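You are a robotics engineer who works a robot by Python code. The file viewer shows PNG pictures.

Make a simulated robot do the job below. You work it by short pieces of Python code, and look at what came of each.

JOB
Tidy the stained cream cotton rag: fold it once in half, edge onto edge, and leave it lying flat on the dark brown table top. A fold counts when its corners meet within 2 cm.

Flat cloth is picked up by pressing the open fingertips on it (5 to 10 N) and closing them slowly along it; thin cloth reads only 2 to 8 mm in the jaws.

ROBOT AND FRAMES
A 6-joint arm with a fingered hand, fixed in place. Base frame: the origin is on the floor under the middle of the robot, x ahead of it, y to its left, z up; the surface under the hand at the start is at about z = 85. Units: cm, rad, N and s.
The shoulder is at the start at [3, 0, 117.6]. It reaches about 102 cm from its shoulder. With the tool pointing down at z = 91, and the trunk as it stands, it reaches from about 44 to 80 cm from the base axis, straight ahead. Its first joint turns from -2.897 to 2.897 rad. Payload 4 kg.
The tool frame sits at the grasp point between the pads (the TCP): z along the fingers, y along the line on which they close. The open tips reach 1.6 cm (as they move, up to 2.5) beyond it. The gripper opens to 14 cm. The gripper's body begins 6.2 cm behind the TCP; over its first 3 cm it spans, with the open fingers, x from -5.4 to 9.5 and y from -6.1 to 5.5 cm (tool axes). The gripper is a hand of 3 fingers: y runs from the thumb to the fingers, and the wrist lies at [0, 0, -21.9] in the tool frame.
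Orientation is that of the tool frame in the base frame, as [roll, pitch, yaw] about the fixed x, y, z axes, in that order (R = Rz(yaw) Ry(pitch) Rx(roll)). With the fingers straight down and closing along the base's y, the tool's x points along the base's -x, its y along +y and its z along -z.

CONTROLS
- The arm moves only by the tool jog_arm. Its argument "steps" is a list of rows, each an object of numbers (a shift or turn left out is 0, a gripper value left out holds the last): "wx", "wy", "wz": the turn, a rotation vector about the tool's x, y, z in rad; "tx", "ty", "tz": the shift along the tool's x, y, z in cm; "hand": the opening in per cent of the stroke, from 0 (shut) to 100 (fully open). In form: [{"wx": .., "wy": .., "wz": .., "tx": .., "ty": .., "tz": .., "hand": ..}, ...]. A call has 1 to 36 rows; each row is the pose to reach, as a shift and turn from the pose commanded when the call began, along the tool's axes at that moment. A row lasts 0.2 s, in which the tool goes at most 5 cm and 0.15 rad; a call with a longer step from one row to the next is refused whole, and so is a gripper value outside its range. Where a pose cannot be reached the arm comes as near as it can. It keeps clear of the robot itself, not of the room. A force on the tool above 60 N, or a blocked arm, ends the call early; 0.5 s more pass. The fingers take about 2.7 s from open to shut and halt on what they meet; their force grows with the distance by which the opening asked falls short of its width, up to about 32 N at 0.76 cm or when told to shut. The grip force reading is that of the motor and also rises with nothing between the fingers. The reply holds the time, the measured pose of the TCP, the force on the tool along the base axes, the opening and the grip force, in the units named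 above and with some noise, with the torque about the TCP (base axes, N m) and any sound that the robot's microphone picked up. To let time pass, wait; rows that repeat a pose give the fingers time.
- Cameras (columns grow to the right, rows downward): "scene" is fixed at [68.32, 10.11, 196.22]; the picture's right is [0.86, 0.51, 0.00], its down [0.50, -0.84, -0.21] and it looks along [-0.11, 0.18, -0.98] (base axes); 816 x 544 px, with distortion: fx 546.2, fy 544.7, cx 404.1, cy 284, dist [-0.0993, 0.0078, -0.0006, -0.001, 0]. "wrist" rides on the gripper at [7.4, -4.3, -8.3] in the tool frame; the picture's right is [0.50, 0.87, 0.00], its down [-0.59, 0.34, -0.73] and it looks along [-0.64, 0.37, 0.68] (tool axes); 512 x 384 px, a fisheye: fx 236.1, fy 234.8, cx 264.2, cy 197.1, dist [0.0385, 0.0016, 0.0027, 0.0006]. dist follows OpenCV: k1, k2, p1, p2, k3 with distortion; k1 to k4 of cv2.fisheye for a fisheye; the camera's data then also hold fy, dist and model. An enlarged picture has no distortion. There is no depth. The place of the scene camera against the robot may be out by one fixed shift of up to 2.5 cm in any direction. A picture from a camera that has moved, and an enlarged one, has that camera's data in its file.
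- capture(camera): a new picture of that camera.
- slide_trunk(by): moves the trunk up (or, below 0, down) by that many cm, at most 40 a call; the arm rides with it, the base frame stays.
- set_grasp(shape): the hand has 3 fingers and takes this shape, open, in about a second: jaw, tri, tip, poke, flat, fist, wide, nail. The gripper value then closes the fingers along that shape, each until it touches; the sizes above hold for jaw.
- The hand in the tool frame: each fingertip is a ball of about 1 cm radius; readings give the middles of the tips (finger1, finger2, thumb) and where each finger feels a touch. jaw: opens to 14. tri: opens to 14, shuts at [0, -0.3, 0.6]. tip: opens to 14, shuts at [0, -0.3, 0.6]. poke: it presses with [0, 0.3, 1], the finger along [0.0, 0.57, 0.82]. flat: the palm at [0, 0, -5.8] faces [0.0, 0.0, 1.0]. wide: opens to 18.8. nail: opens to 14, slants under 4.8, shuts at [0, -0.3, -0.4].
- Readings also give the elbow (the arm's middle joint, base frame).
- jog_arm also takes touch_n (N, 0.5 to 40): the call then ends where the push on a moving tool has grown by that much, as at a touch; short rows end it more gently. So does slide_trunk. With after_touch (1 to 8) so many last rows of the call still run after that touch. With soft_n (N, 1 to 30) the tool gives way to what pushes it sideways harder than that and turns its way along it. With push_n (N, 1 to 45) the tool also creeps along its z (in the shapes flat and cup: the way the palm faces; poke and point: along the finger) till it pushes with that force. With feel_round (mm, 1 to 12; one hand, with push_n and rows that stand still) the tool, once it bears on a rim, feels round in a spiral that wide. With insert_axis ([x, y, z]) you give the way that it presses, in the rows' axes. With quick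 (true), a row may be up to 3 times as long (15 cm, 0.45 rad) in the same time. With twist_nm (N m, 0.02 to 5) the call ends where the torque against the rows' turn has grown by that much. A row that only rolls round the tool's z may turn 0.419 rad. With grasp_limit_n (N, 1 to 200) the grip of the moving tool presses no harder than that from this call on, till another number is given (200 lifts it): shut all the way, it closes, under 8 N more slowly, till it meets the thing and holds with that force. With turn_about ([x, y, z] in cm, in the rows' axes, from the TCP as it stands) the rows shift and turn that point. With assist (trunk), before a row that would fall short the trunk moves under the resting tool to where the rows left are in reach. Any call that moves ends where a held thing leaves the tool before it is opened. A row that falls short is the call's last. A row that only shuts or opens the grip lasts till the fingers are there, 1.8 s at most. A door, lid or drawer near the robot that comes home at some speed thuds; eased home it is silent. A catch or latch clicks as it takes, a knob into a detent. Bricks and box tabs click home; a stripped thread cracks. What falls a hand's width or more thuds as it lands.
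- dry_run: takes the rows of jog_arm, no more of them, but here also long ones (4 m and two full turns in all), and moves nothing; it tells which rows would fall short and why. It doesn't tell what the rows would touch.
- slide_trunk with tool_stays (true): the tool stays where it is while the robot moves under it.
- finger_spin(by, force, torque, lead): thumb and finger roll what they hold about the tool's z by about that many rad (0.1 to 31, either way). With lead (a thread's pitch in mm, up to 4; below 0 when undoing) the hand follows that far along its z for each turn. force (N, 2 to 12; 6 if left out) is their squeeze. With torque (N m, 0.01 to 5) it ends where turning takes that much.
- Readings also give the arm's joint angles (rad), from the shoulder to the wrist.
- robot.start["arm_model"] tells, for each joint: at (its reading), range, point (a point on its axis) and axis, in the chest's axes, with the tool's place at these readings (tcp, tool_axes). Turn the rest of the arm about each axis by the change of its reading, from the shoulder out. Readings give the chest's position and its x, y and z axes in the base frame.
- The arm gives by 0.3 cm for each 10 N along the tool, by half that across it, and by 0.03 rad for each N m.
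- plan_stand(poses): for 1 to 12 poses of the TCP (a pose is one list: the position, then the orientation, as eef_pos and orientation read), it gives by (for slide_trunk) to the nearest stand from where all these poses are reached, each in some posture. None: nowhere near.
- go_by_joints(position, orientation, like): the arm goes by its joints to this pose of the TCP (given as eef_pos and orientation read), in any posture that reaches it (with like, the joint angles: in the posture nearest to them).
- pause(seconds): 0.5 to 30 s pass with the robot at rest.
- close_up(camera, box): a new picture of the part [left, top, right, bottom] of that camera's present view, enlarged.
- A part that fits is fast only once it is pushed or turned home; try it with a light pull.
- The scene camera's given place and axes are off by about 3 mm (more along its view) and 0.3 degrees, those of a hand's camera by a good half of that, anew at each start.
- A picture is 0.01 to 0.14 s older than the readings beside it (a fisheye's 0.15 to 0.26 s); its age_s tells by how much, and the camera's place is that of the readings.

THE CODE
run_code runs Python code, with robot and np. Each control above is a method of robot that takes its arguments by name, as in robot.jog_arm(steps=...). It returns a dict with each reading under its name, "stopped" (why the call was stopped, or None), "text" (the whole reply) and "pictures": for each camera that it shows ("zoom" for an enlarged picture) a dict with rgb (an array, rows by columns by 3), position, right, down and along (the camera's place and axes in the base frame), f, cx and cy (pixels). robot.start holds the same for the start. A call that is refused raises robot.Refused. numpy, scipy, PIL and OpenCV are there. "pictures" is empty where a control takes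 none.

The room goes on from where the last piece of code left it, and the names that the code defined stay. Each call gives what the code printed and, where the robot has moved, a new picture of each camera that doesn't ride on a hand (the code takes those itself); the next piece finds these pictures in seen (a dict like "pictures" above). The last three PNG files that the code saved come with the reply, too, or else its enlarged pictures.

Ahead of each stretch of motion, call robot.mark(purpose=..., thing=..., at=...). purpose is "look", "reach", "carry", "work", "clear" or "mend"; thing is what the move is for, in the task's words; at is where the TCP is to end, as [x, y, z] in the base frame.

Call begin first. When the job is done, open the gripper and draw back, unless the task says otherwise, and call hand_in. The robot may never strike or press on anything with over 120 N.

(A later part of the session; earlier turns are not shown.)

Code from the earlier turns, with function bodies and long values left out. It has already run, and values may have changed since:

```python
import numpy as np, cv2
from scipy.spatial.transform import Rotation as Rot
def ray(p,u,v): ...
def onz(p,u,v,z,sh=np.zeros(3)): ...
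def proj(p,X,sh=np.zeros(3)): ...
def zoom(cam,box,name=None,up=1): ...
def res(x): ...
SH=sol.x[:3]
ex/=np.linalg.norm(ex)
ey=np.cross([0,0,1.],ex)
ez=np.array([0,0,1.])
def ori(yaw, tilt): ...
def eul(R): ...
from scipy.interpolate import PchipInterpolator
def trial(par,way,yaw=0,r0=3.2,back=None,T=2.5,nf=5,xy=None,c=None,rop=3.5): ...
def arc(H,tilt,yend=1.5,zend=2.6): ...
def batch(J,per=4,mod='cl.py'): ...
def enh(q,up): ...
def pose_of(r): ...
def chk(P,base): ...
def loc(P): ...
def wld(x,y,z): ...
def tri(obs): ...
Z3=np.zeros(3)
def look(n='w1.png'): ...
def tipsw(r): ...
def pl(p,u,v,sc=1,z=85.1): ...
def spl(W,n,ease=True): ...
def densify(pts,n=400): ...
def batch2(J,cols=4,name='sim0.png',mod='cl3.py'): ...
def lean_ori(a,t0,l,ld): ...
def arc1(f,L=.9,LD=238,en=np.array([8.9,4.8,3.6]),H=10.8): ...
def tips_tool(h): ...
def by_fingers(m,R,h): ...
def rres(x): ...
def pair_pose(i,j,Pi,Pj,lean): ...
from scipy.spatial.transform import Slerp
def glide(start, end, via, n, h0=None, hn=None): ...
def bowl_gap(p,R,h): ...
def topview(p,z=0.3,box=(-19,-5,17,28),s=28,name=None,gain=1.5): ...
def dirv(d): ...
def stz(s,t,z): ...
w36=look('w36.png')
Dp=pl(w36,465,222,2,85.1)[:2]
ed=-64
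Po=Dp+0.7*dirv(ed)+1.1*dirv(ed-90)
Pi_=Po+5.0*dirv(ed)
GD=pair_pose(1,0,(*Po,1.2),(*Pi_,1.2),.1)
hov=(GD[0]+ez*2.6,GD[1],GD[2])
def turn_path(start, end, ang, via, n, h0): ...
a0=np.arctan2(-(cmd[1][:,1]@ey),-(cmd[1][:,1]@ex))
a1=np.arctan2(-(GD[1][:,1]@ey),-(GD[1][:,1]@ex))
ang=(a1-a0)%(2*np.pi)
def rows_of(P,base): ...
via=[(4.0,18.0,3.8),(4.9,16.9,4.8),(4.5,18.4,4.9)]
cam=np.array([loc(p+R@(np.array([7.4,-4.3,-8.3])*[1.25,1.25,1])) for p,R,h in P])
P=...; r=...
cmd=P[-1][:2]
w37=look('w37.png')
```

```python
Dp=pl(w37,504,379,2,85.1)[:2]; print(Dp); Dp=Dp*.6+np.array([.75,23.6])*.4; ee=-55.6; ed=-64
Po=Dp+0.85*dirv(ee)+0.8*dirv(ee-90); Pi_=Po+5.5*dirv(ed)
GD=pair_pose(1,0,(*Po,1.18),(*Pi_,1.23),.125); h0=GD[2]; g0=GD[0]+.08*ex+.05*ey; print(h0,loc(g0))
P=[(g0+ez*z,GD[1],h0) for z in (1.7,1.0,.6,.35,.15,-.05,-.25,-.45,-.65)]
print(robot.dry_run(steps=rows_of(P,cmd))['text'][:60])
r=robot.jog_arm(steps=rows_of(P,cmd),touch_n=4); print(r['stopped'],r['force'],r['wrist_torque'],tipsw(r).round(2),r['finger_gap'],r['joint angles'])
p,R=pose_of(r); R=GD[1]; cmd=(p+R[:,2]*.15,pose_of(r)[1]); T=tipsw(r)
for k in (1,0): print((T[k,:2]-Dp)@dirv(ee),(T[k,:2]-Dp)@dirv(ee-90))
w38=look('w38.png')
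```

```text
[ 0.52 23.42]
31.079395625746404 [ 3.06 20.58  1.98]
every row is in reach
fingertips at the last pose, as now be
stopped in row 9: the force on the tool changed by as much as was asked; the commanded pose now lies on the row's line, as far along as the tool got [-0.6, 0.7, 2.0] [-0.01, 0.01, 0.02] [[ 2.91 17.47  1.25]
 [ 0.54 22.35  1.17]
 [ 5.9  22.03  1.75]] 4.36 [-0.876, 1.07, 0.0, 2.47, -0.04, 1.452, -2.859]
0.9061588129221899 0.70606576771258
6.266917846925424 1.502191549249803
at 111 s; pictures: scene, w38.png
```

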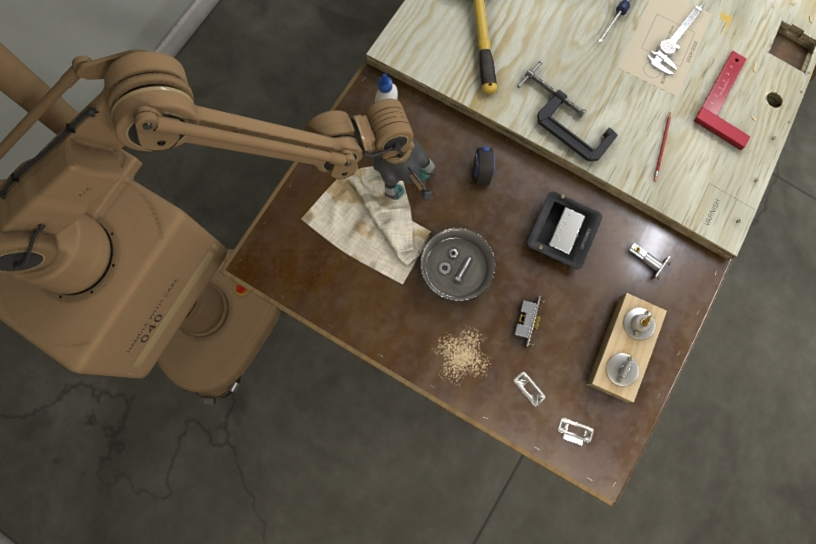

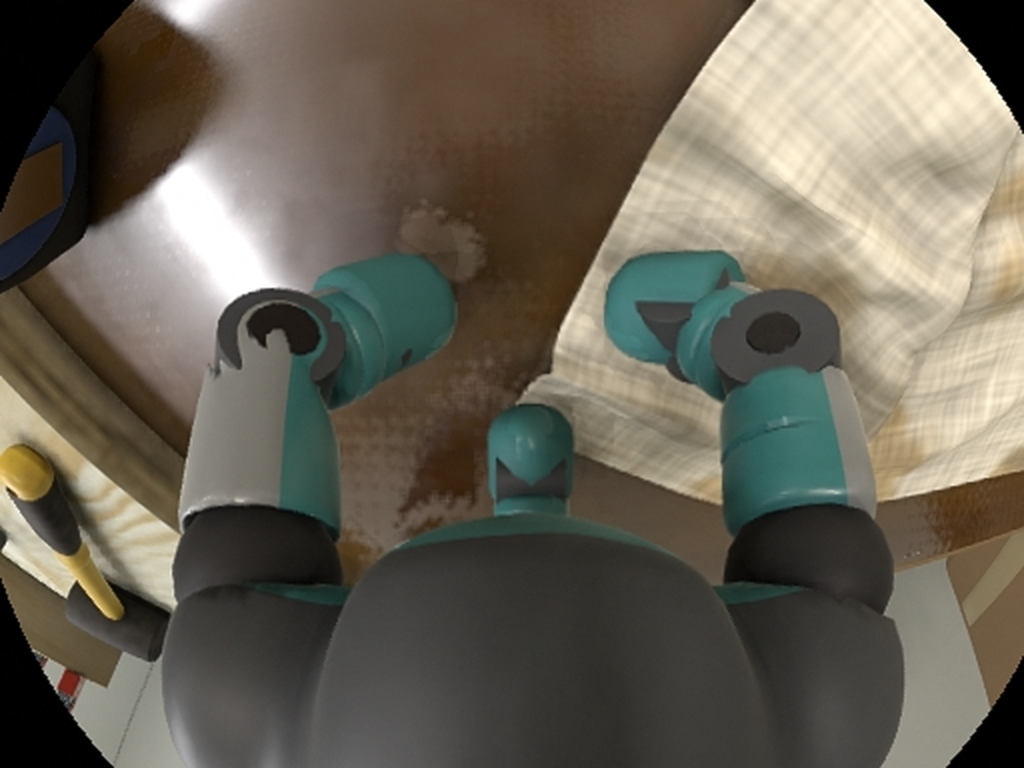

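```python
cmd=(cmd[0],GD[1]); ua=dirv(ed)[0]*ex+dirv(ed)[1]*ey; ui=dirv(ed-90)[0]*ex+dirv(ed-90)[1]*ey
hs=[h0,h0]+list(np.linspace(h0-2.5,13.5,7))
P=[(cmd[0]+(h0-h)*(0.068*ua+0.038*ui),cmd[1],float(h)) for h in hs]
r=robot.jog_arm(steps=rows_of(P,cmd),push_n=7); print(r['stopped'],r['force'],r['wrist_torque'],tipsw(r).round(2),r['finger_gap'],r['gripper_force'],r['fingertips'])
p,R=pose_of(r); cmd=(p+R[:,2]*.2,GD[1])
w39=look('w39.png'); zw=zoom('wrist',[200,120,320,240],'z2.png',1.8)
```

```text
None [-0.5, -0.7, 1.5] [-0.01, -0.05, 0.03] [[ 2.92 17.42  1.29]
 [ 1.5  20.17  1.24]
 [ 4.77 19.99  1.59]] 2.06 0.0 [[1.51, 0.86, 0.46], [-1.58, 0.93, 0.48], [0.02, -1.94, 0.5]]
at 114 s; pictures: scene, w39.png, z2.png
```

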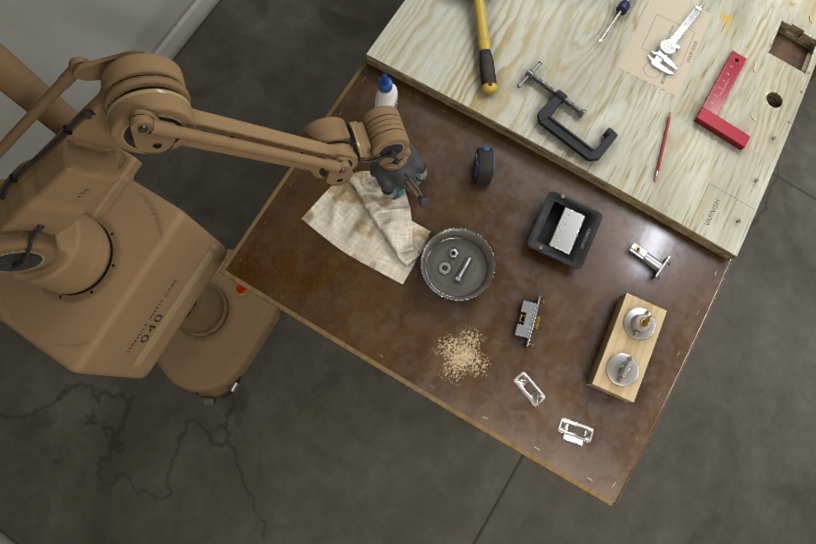

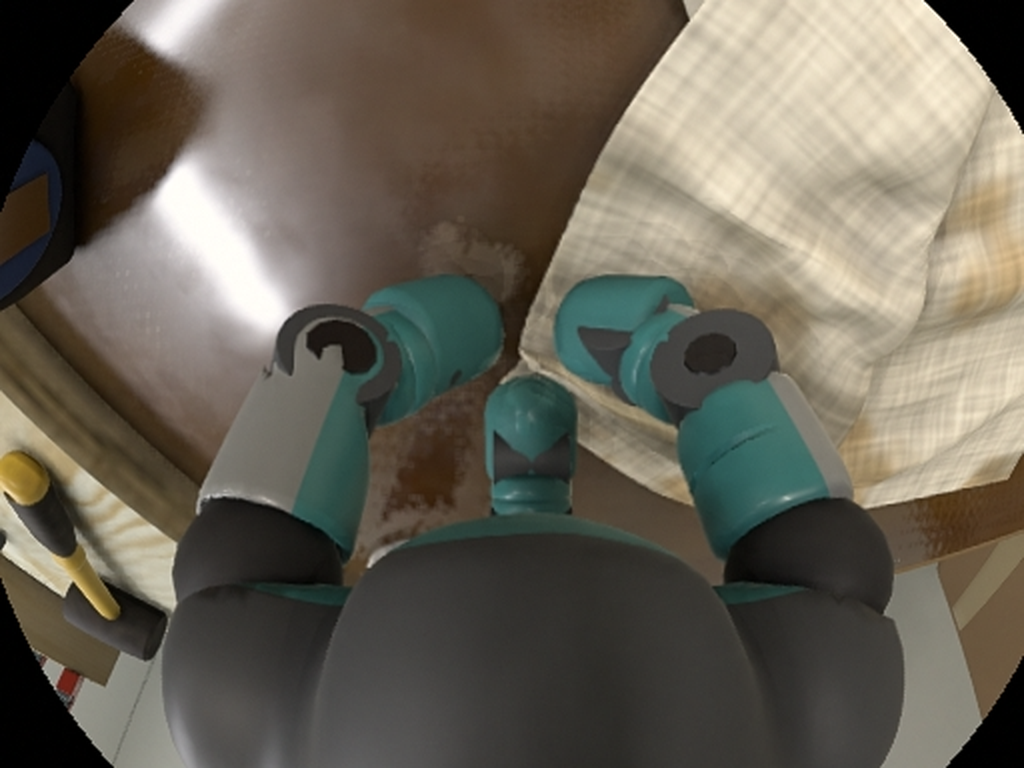

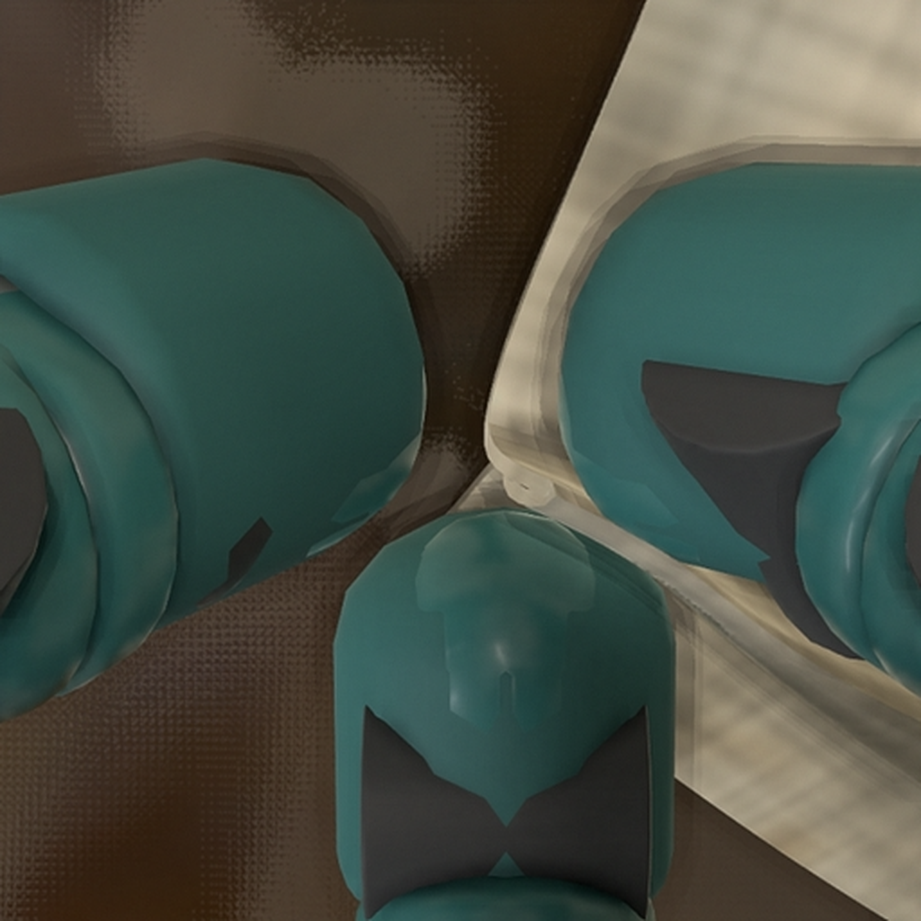

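```python
zq=zoom('wrist',[240,160,300,220],'z2.png',1.9)
T=tipsw(r); print(T)
for n,(u,v) in dict(base=(485,445),e0=(455,500),e1=(560,190),s1=(678,780),s2=(880,918)).items(): print(n,pl(zw,u,v,1.8,85.12).round(2))
for z in (0.6,1.0,1.4,1.8): print(z,pl(zw,530,500,1.8,85+z).round(2))
topview(w39,z=0.15,box=(-6,13,9,26),s=65,name='t1.png')
```

```text
[[ 2.92 17.42  1.29]
 [ 1.5  20.17  1.24]
 [ 4.77 19.99  1.59]]
base [ 2.86 19.58  0.12]
e0 [ 2.51 20.1   0.12]
e1 [ 4.47 17.88  0.12]
s1 [-1.27 20.18  0.12]
s2 [-3.96 19.42  0.12]
0.6 [ 2.54 19.31  0.6 ]
1.0 [ 2.8 19.1  1. ]
1.4 [ 3.07 18.89  1.4 ]
1.8 [ 3.33 18.67  1.8 ]
at 114 s; pictures: z2.png, t1.png
```

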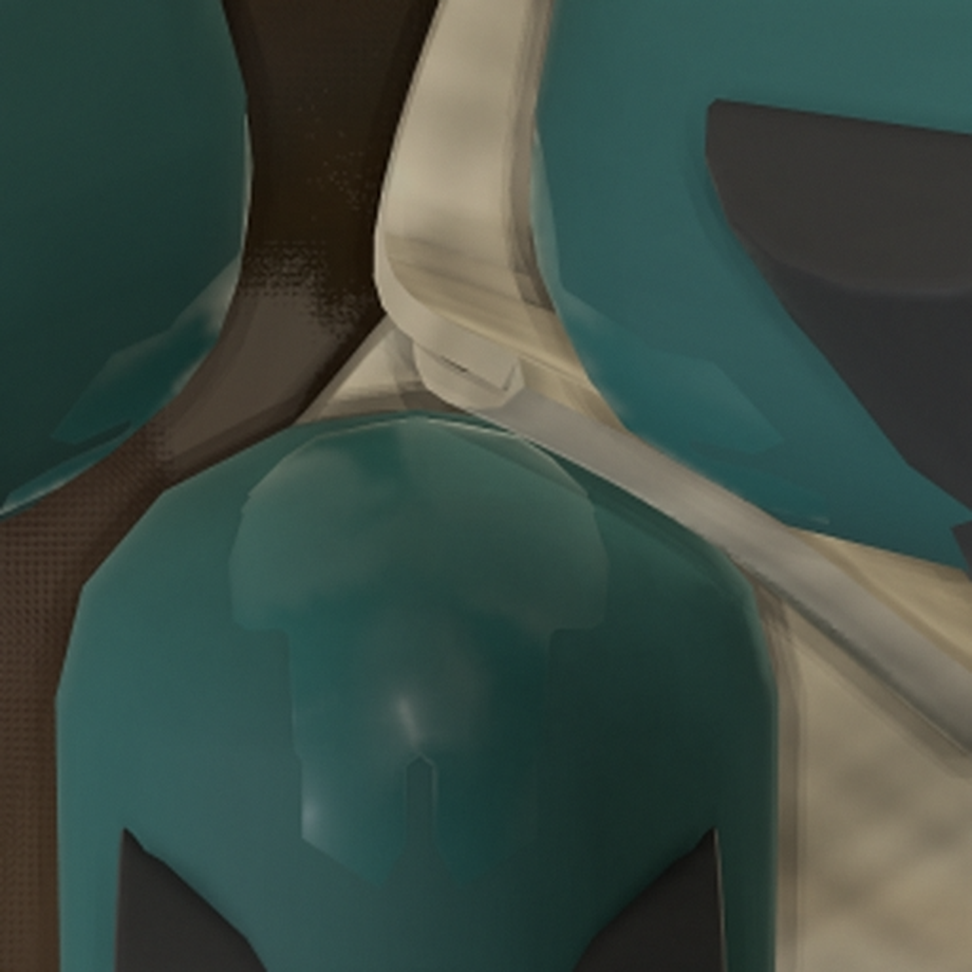

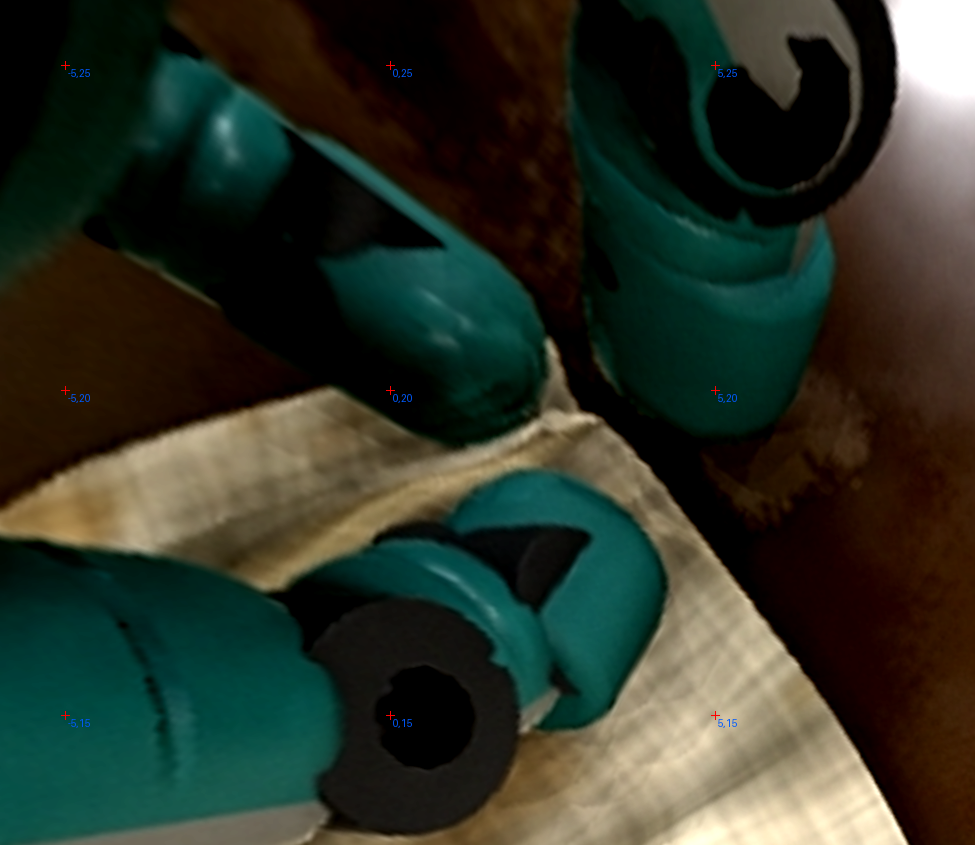

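```python
P=[(cmd[0]+min(13.5-h,9)*(0.03*ui),cmd[1],float(h)) for h in (10.5,7,3,0,0)]
r=robot.jog_arm(steps=rows_of(P,cmd),push_n=4,grasp_limit_n=10); print(r['stopped'],r['force'],r['wrist_torque'],tipsw(r).round(2),r['finger_gap'],r['gripper_force'],r['fingertips'])
p,R=pose_of(r); cmd=(p+R[:,2]*.1,GD[1]); F=np.array(r['fingertips']); print(np.linalg.norm(F[1]-F[2]),np.linalg.norm(F[0]-F[1]),np.linalg.norm(F[0]-F[2]))
w40=look('w40.png'); zw=zoom('wrist',[200,120,320,240],'z2.png',1.8)
```

```text
None [-0.4, 0.5, 3.6] [-0.01, 0.04, 0.01] [[ 2.78 17.98  1.32]
 [ 1.82 19.86  1.46]
 [ 3.77 19.57  1.71]] 0.15 0.1 [[1.02, 0.54, 0.69], [-1.09, 0.56, 0.54], [0.03, -1.08, 0.5]]
1.986353442869622 2.1154195801306184 1.908035639080151
at 116 s; pictures: scene, w40.png, z2.png
```

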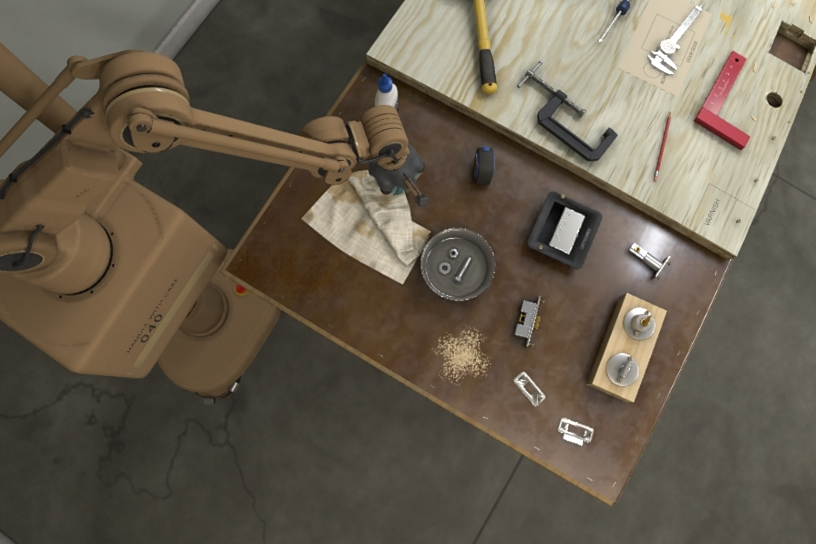

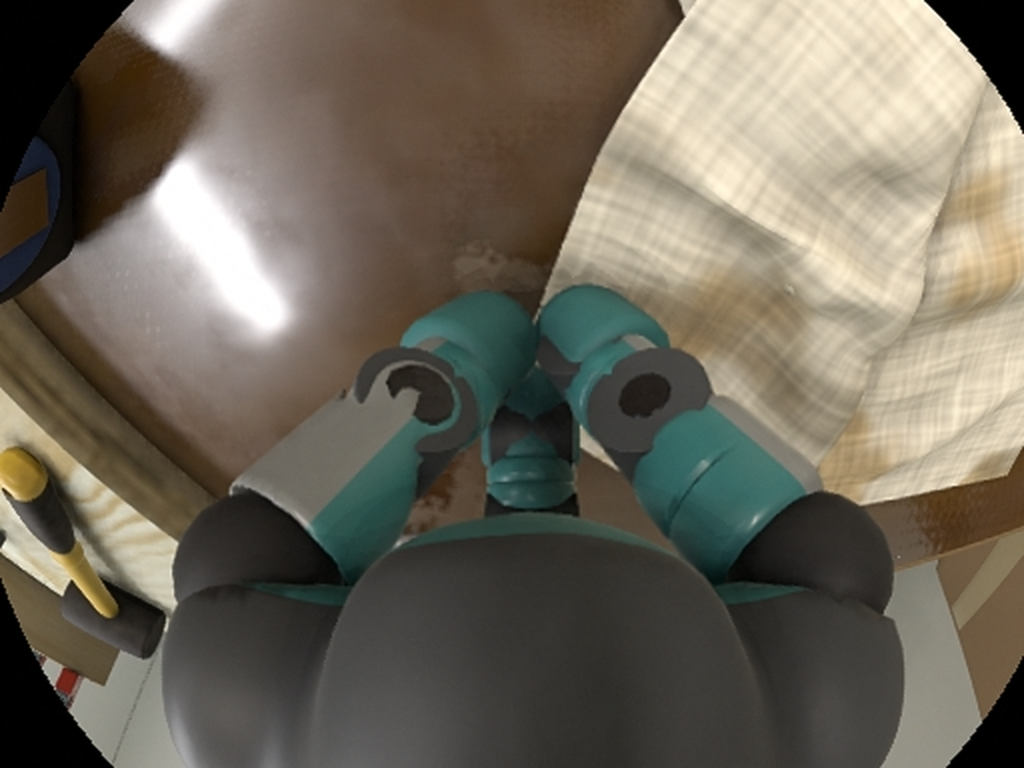

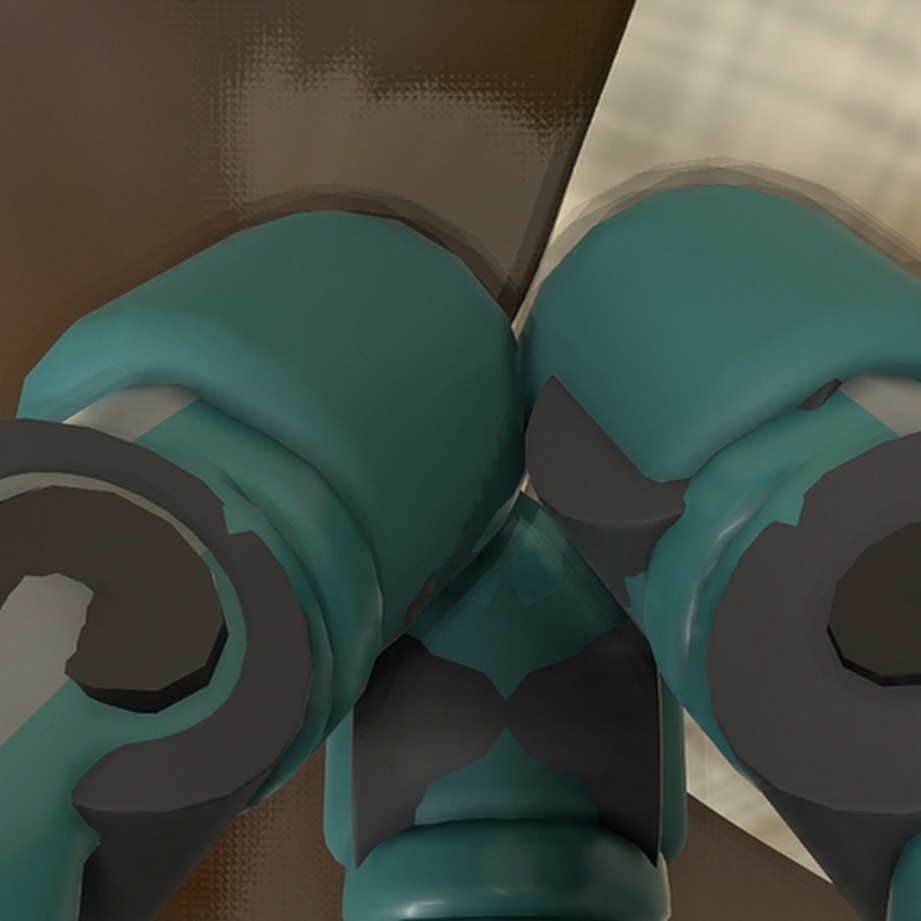

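```python
Q0=tipsw(r)[:2].mean(0); p,R=pose_of(r); qt=R.T@(wld(*Q0)-p); R0=cmd[1].copy(); Q0=loc(cmd[0]+R0@qt); print(Q0)
W=[list(Q0)+[0],stz(7.8,8.0,3.8)+[0],stz(6.0,7.9,6.1)+[-.5],stz(3.2,7.7,7.3)+[-1.5],stz(0,7.5,7.2)+[-2.5],stz(-2.4,7.3,6.0)+[-3.3],stz(-3.9,7.2,4.4)+[-4]]
S=spl(W,18); P=[]
for q in S:
    Rk=Rot.from_rotvec(ez*np.radians(q[3])).as_matrix()@R0; P.append((wld(*q[:3])-Rk@qt,Rk,0.))
print(chk(P,cmd)); d=robot.dry_run(steps=rows_of(P,cmd))['text']; print(d[:80]); assert d.startswith('every')
robot.mark(purpose='work',thing='stained cream cotton rag, far left corner onto the near left corner',at=[round(float(v),1) for v in wld(-6,8,1.4)])
r=robot.jog_arm(steps=rows_of(P,cmd)); cmd=P[-1][:2] if not r['stopped'] else pose_of(r); print(r['stopped'],r['force'],tipsw(r).round(2),r['finger_gap'],r['gripper_force'],r['joint angles'])
w41=look('w41.png'); topview(w41,z=0.3,name='t1.png'); zs=zoom('scene',[290,150,450,300],'z1.png',1.5)
```

```text
[ 2.31 18.92  1.29]
(np.float64(1.1856362495374668), 0.007134206616721206)
every row is in reach
fingertips at the last pose, as now bent (base frame): [[3
None [0.9, -0.6, 0.0] [[-4.77  8.41  4.24]
 [-5.58 10.1   4.22]
 [-3.92  9.67  4.66]] 0.01 10.5 [-0.819, 0.813, 0.0, 2.74, -0.044, 1.449, -2.847]
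at 122 s; pictures: scene, w41.png, t1.png, z1.png
```

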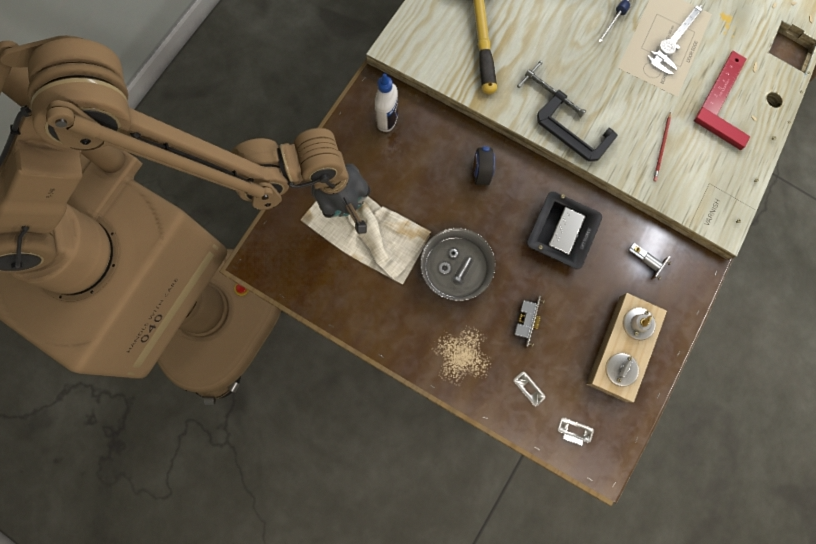

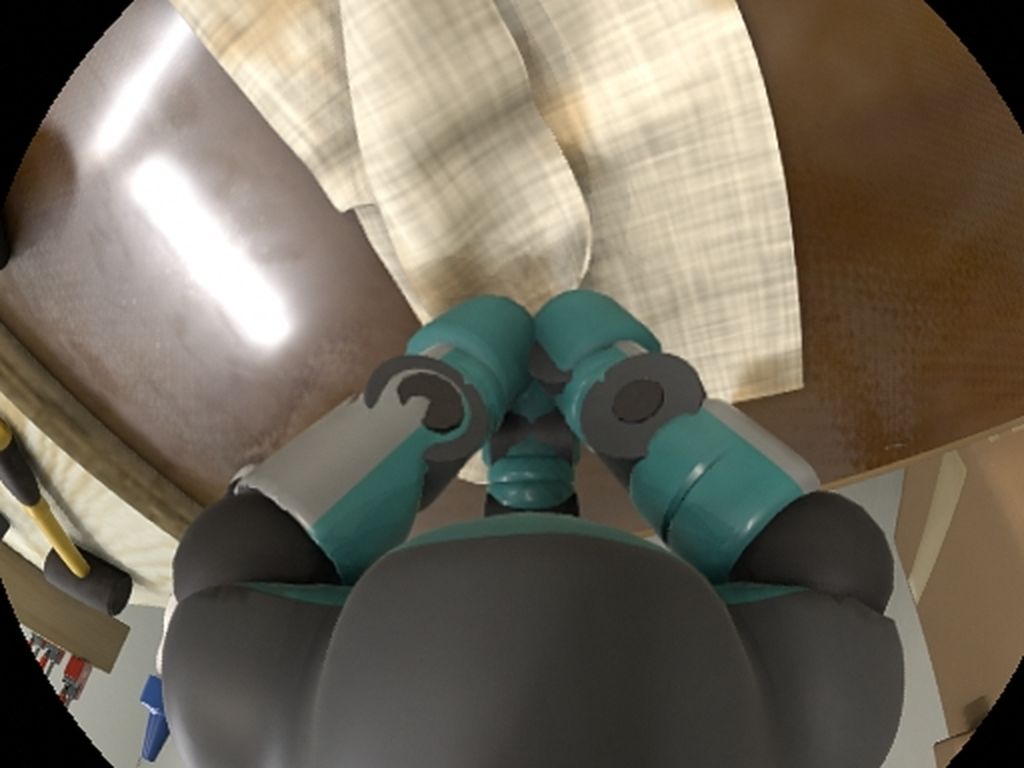

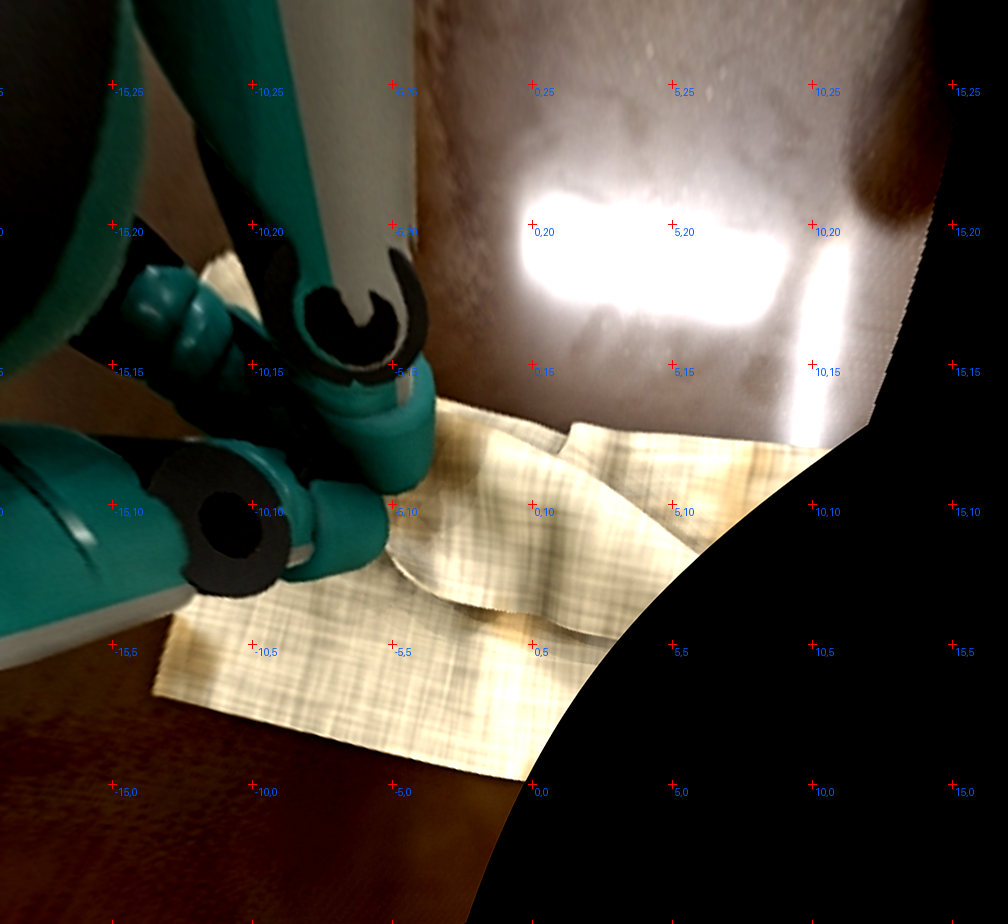

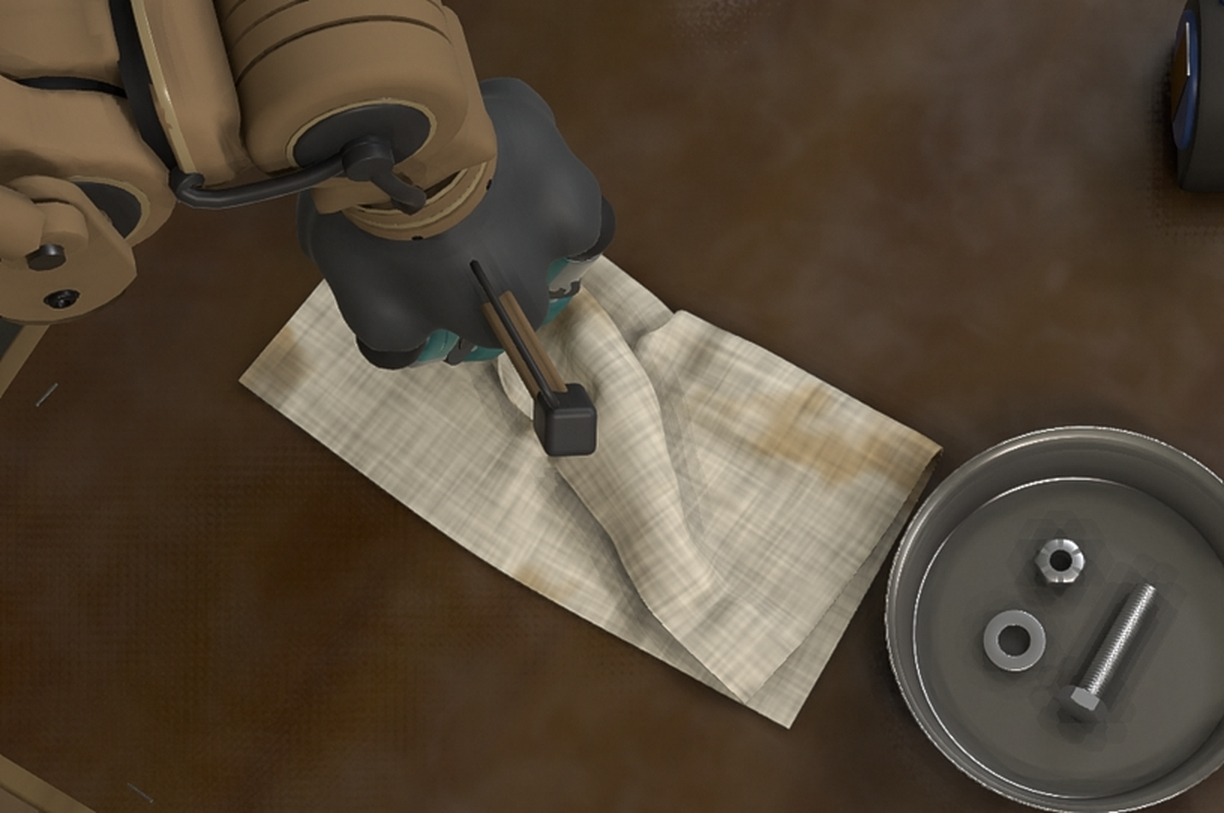

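```python
zsC=zoom('scene',[295,170,440,295],'z1.png',1.6); topview(zsC,z=0.3,box=(-18,-5,17,22),s=34,name='t1.png',gain=1.8)
for n,(u,v) in dict(A=(239,381),B=(790,728),C=(746,703),E=(942,450),pleat=(680,311),e1=(640,600),e2=(600,520),e3=(555,455)).items(): print(n,pl(zs,u,v,1.5,85.25).round(2))
zw=zoom('wrist',[130,20,350,240],'z2.png',2)
```

```text
A [-13.85   3.35   0.25]
B [11.95 -1.1   0.25]
C [ 9.98 -0.85  0.25]
E [13.1  11.66  0.25]
pleat [ 1.19 12.93  0.25]
e1 [4.51 1.33 0.25]
e2 [1.75 3.71 0.25]
e3 [-0.98  5.46  0.25]
at 122 s; pictures: z1.png, t1.png, z2.png
```

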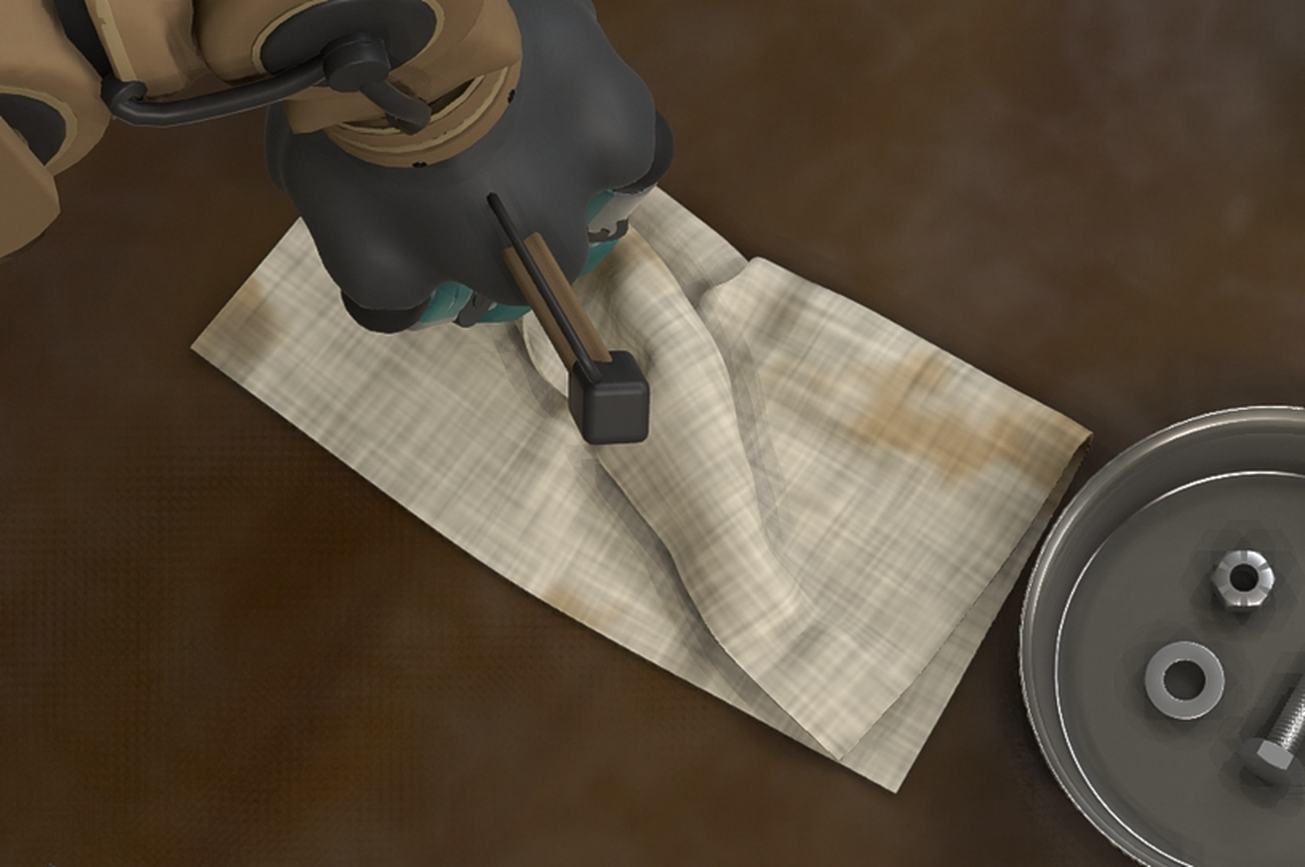

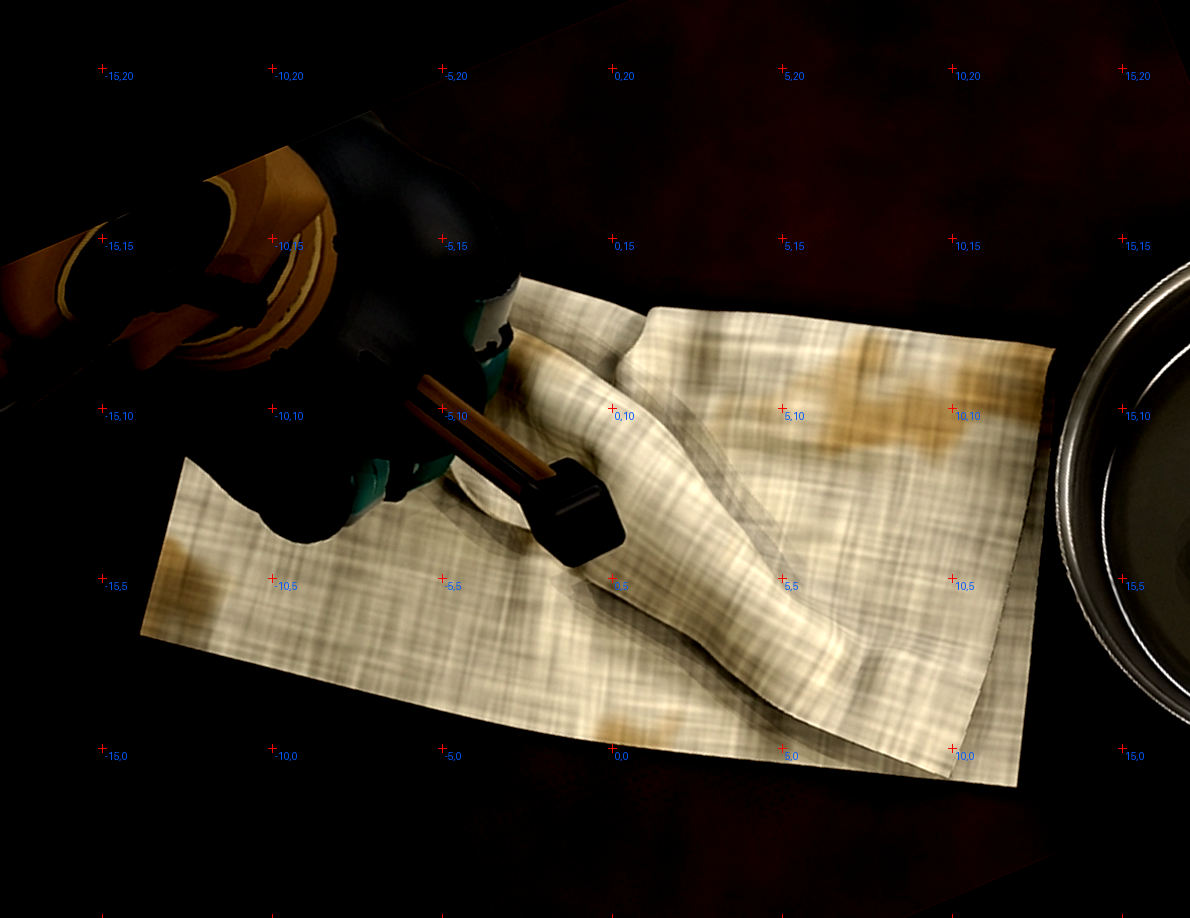

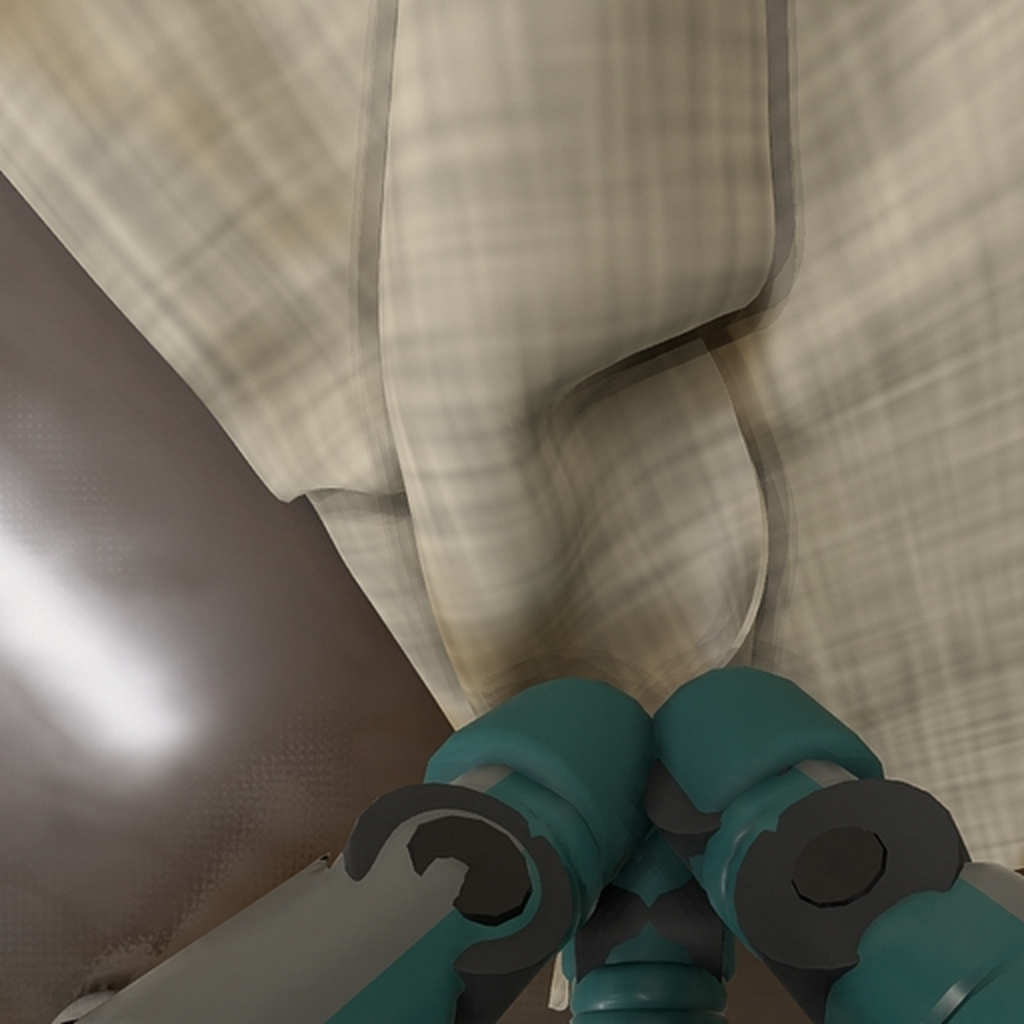

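```python
zs2=zoom('scene',[335,195,385,245],'z1.png',1.5); zw2=zoom('wrist',[200,110,330,240],'z2.png',2)
w42=look('w42.png')
def curve(pts,n=60):
    pts=np.array(pts,float); s=np.r_[0,np.cumsum(np.linalg.norm(np.diff(pts,axis=0),axis=1))]; return PchipInterpolator(s/s[-1],pts)(np.linspace(0,1,n))
cs=curve([(522,318),(525,340),(540,372),(568,400)])/1.6
for uv in [(702,340),(735,400),(760,470),(766,540),(757,610),(740,660)]:
    best=min(((sum(e),X) for X,e in (tri([(zw,np.array(uv)/2,Z3),(zsC,c,SH)]) for c in cs)),key=lambda t:t[0]); print(uv,round(best[0],1),loc(best[1]).round(2))
cs=curve([(598,458),(640,512),(672,560),(705,625),(770,695),(838,760)],150)/1.6
for uv in [(775,20),(772,150),(768,270)]:
    best=min(((sum(e),X) for X,e in (tri([(zw,np.array(uv)/2,Z3),(zsC,c,SH)]) for c in cs)),key=lambda t:t[0]); print(uv,round(best[0],1),loc(best[1]).round(2))
print(r['fingertips'])
```

```text
(702, 340) 46.5 [ 2.24  1.15 27.7 ]
(735, 400) 20.7 [-1.17  5.29  4.5 ]
(760, 470) 0.5 [-2.05  5.75  2.88]
(766, 540) 0.5 [-3.    6.26  2.41]
(757, 610) 0.3 [-3.75  6.87  2.51]
(740, 660) 0.2 [-4.04  7.34  3.04]
(775, 20) 0.3 [1.21 3.56 2.93]
(772, 150) 0.2 [0.44 4.06 2.55]
(768, 270) 1.3 [-0.51  4.71  1.5 ]
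[[0.83, 0.52, 0.62], [-1.04, 0.63, 0.62], [-0.01, -0.79, 0.37]]
at 122 s; pictures: z1.png, z2.png, w42.png
```

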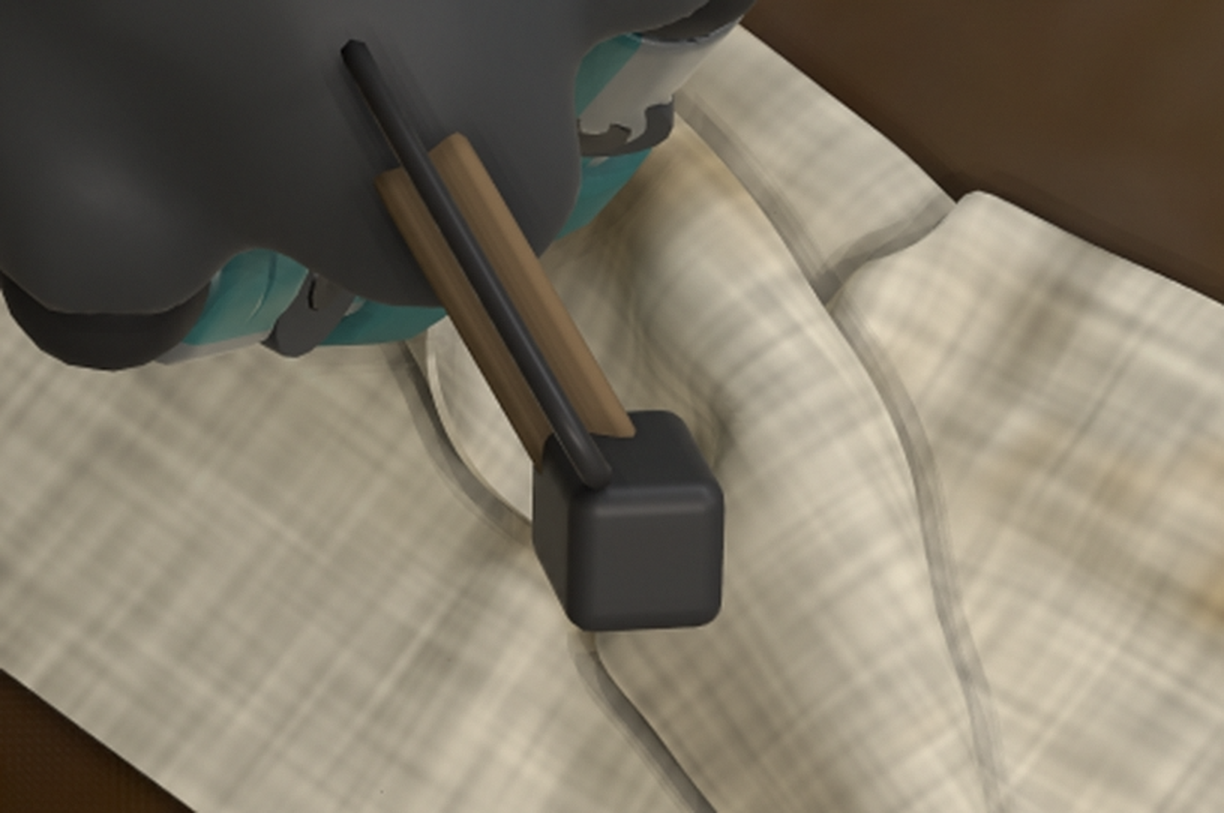

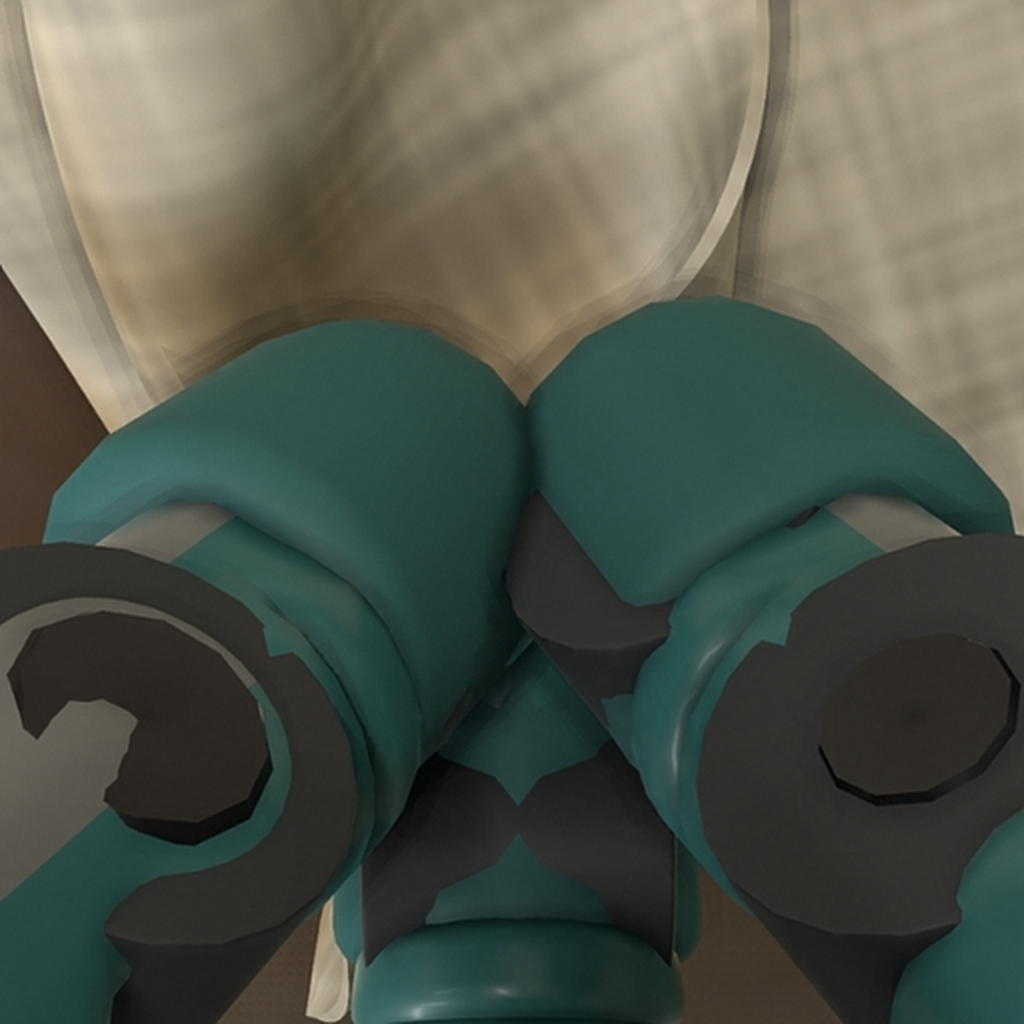

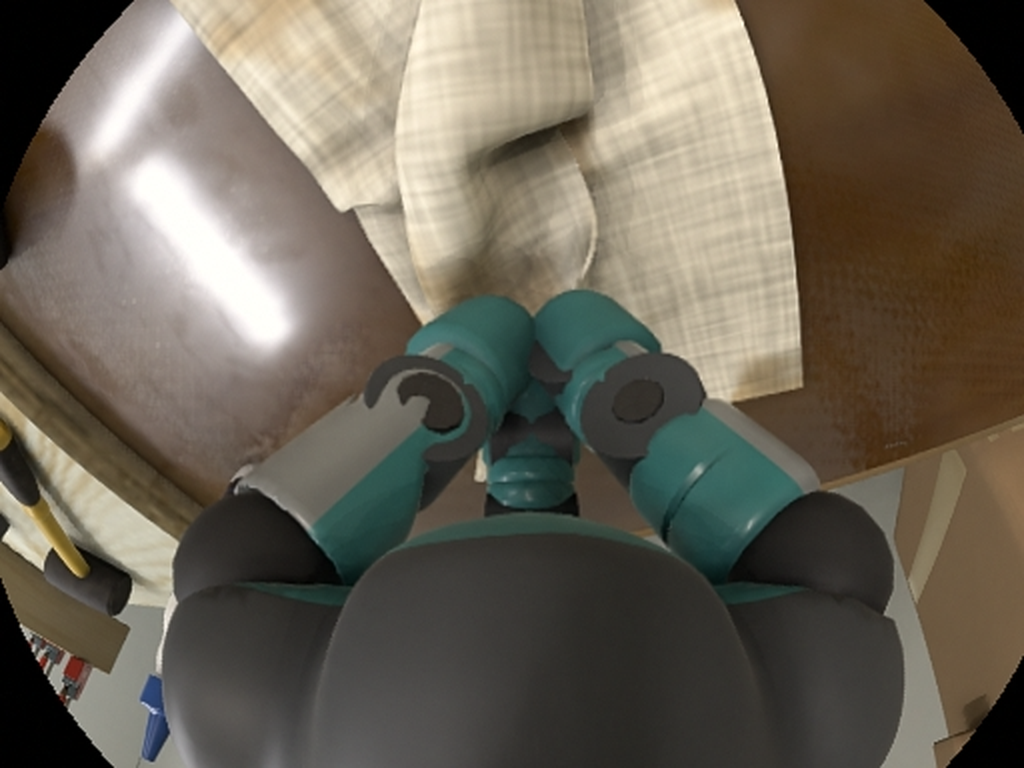

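```python
Q1=loc(cmd[0]+cmd[1]@qt); print(Q1); R1=cmd[1].copy()
S=spl([list(Q1)+[0],[-5.7,7.9,4.2,-1],[-6.2,6.5,3.7,-2.5]],6); P=[]
for q in S:
    Rk=Rot.from_rotvec(ez*np.radians(q[3])).as_matrix()@R1; P.append((wld(*q[:3])-Rk@qt,Rk,0.))
d=robot.dry_run(steps=rows_of(P,cmd))['text']; print(d[:80]); assert d.startswith('every')
r=robot.jog_arm(steps=rows_of(P,cmd)); cmd=P[-1][:2] if not r['stopped'] else pose_of(r); print(r['stopped'],r['force'],tipsw(r).round(2),r['finger_gap'],r['gripper_force'],r['joint angles'],r['fingertips'])
```

```text
[-5.15  9.27  4.4 ]
every row is in reach
fingertips at the last pose, as now bent (base frame): [[3
None [0.2, 0.1, -0.7] [[-5.96  5.72  3.56]
 [-6.69  7.44  3.54]
 [-5.05  6.94  3.97]] 0.01 10.2 [-0.789, 0.805, 0.0, 2.812, -0.045, 1.45, -2.834] [[0.83, 0.52, 0.62], [-1.04, 0.63, 0.62], [-0.01, -0.79, 0.37]]
at 123 s; pictures: scene
```

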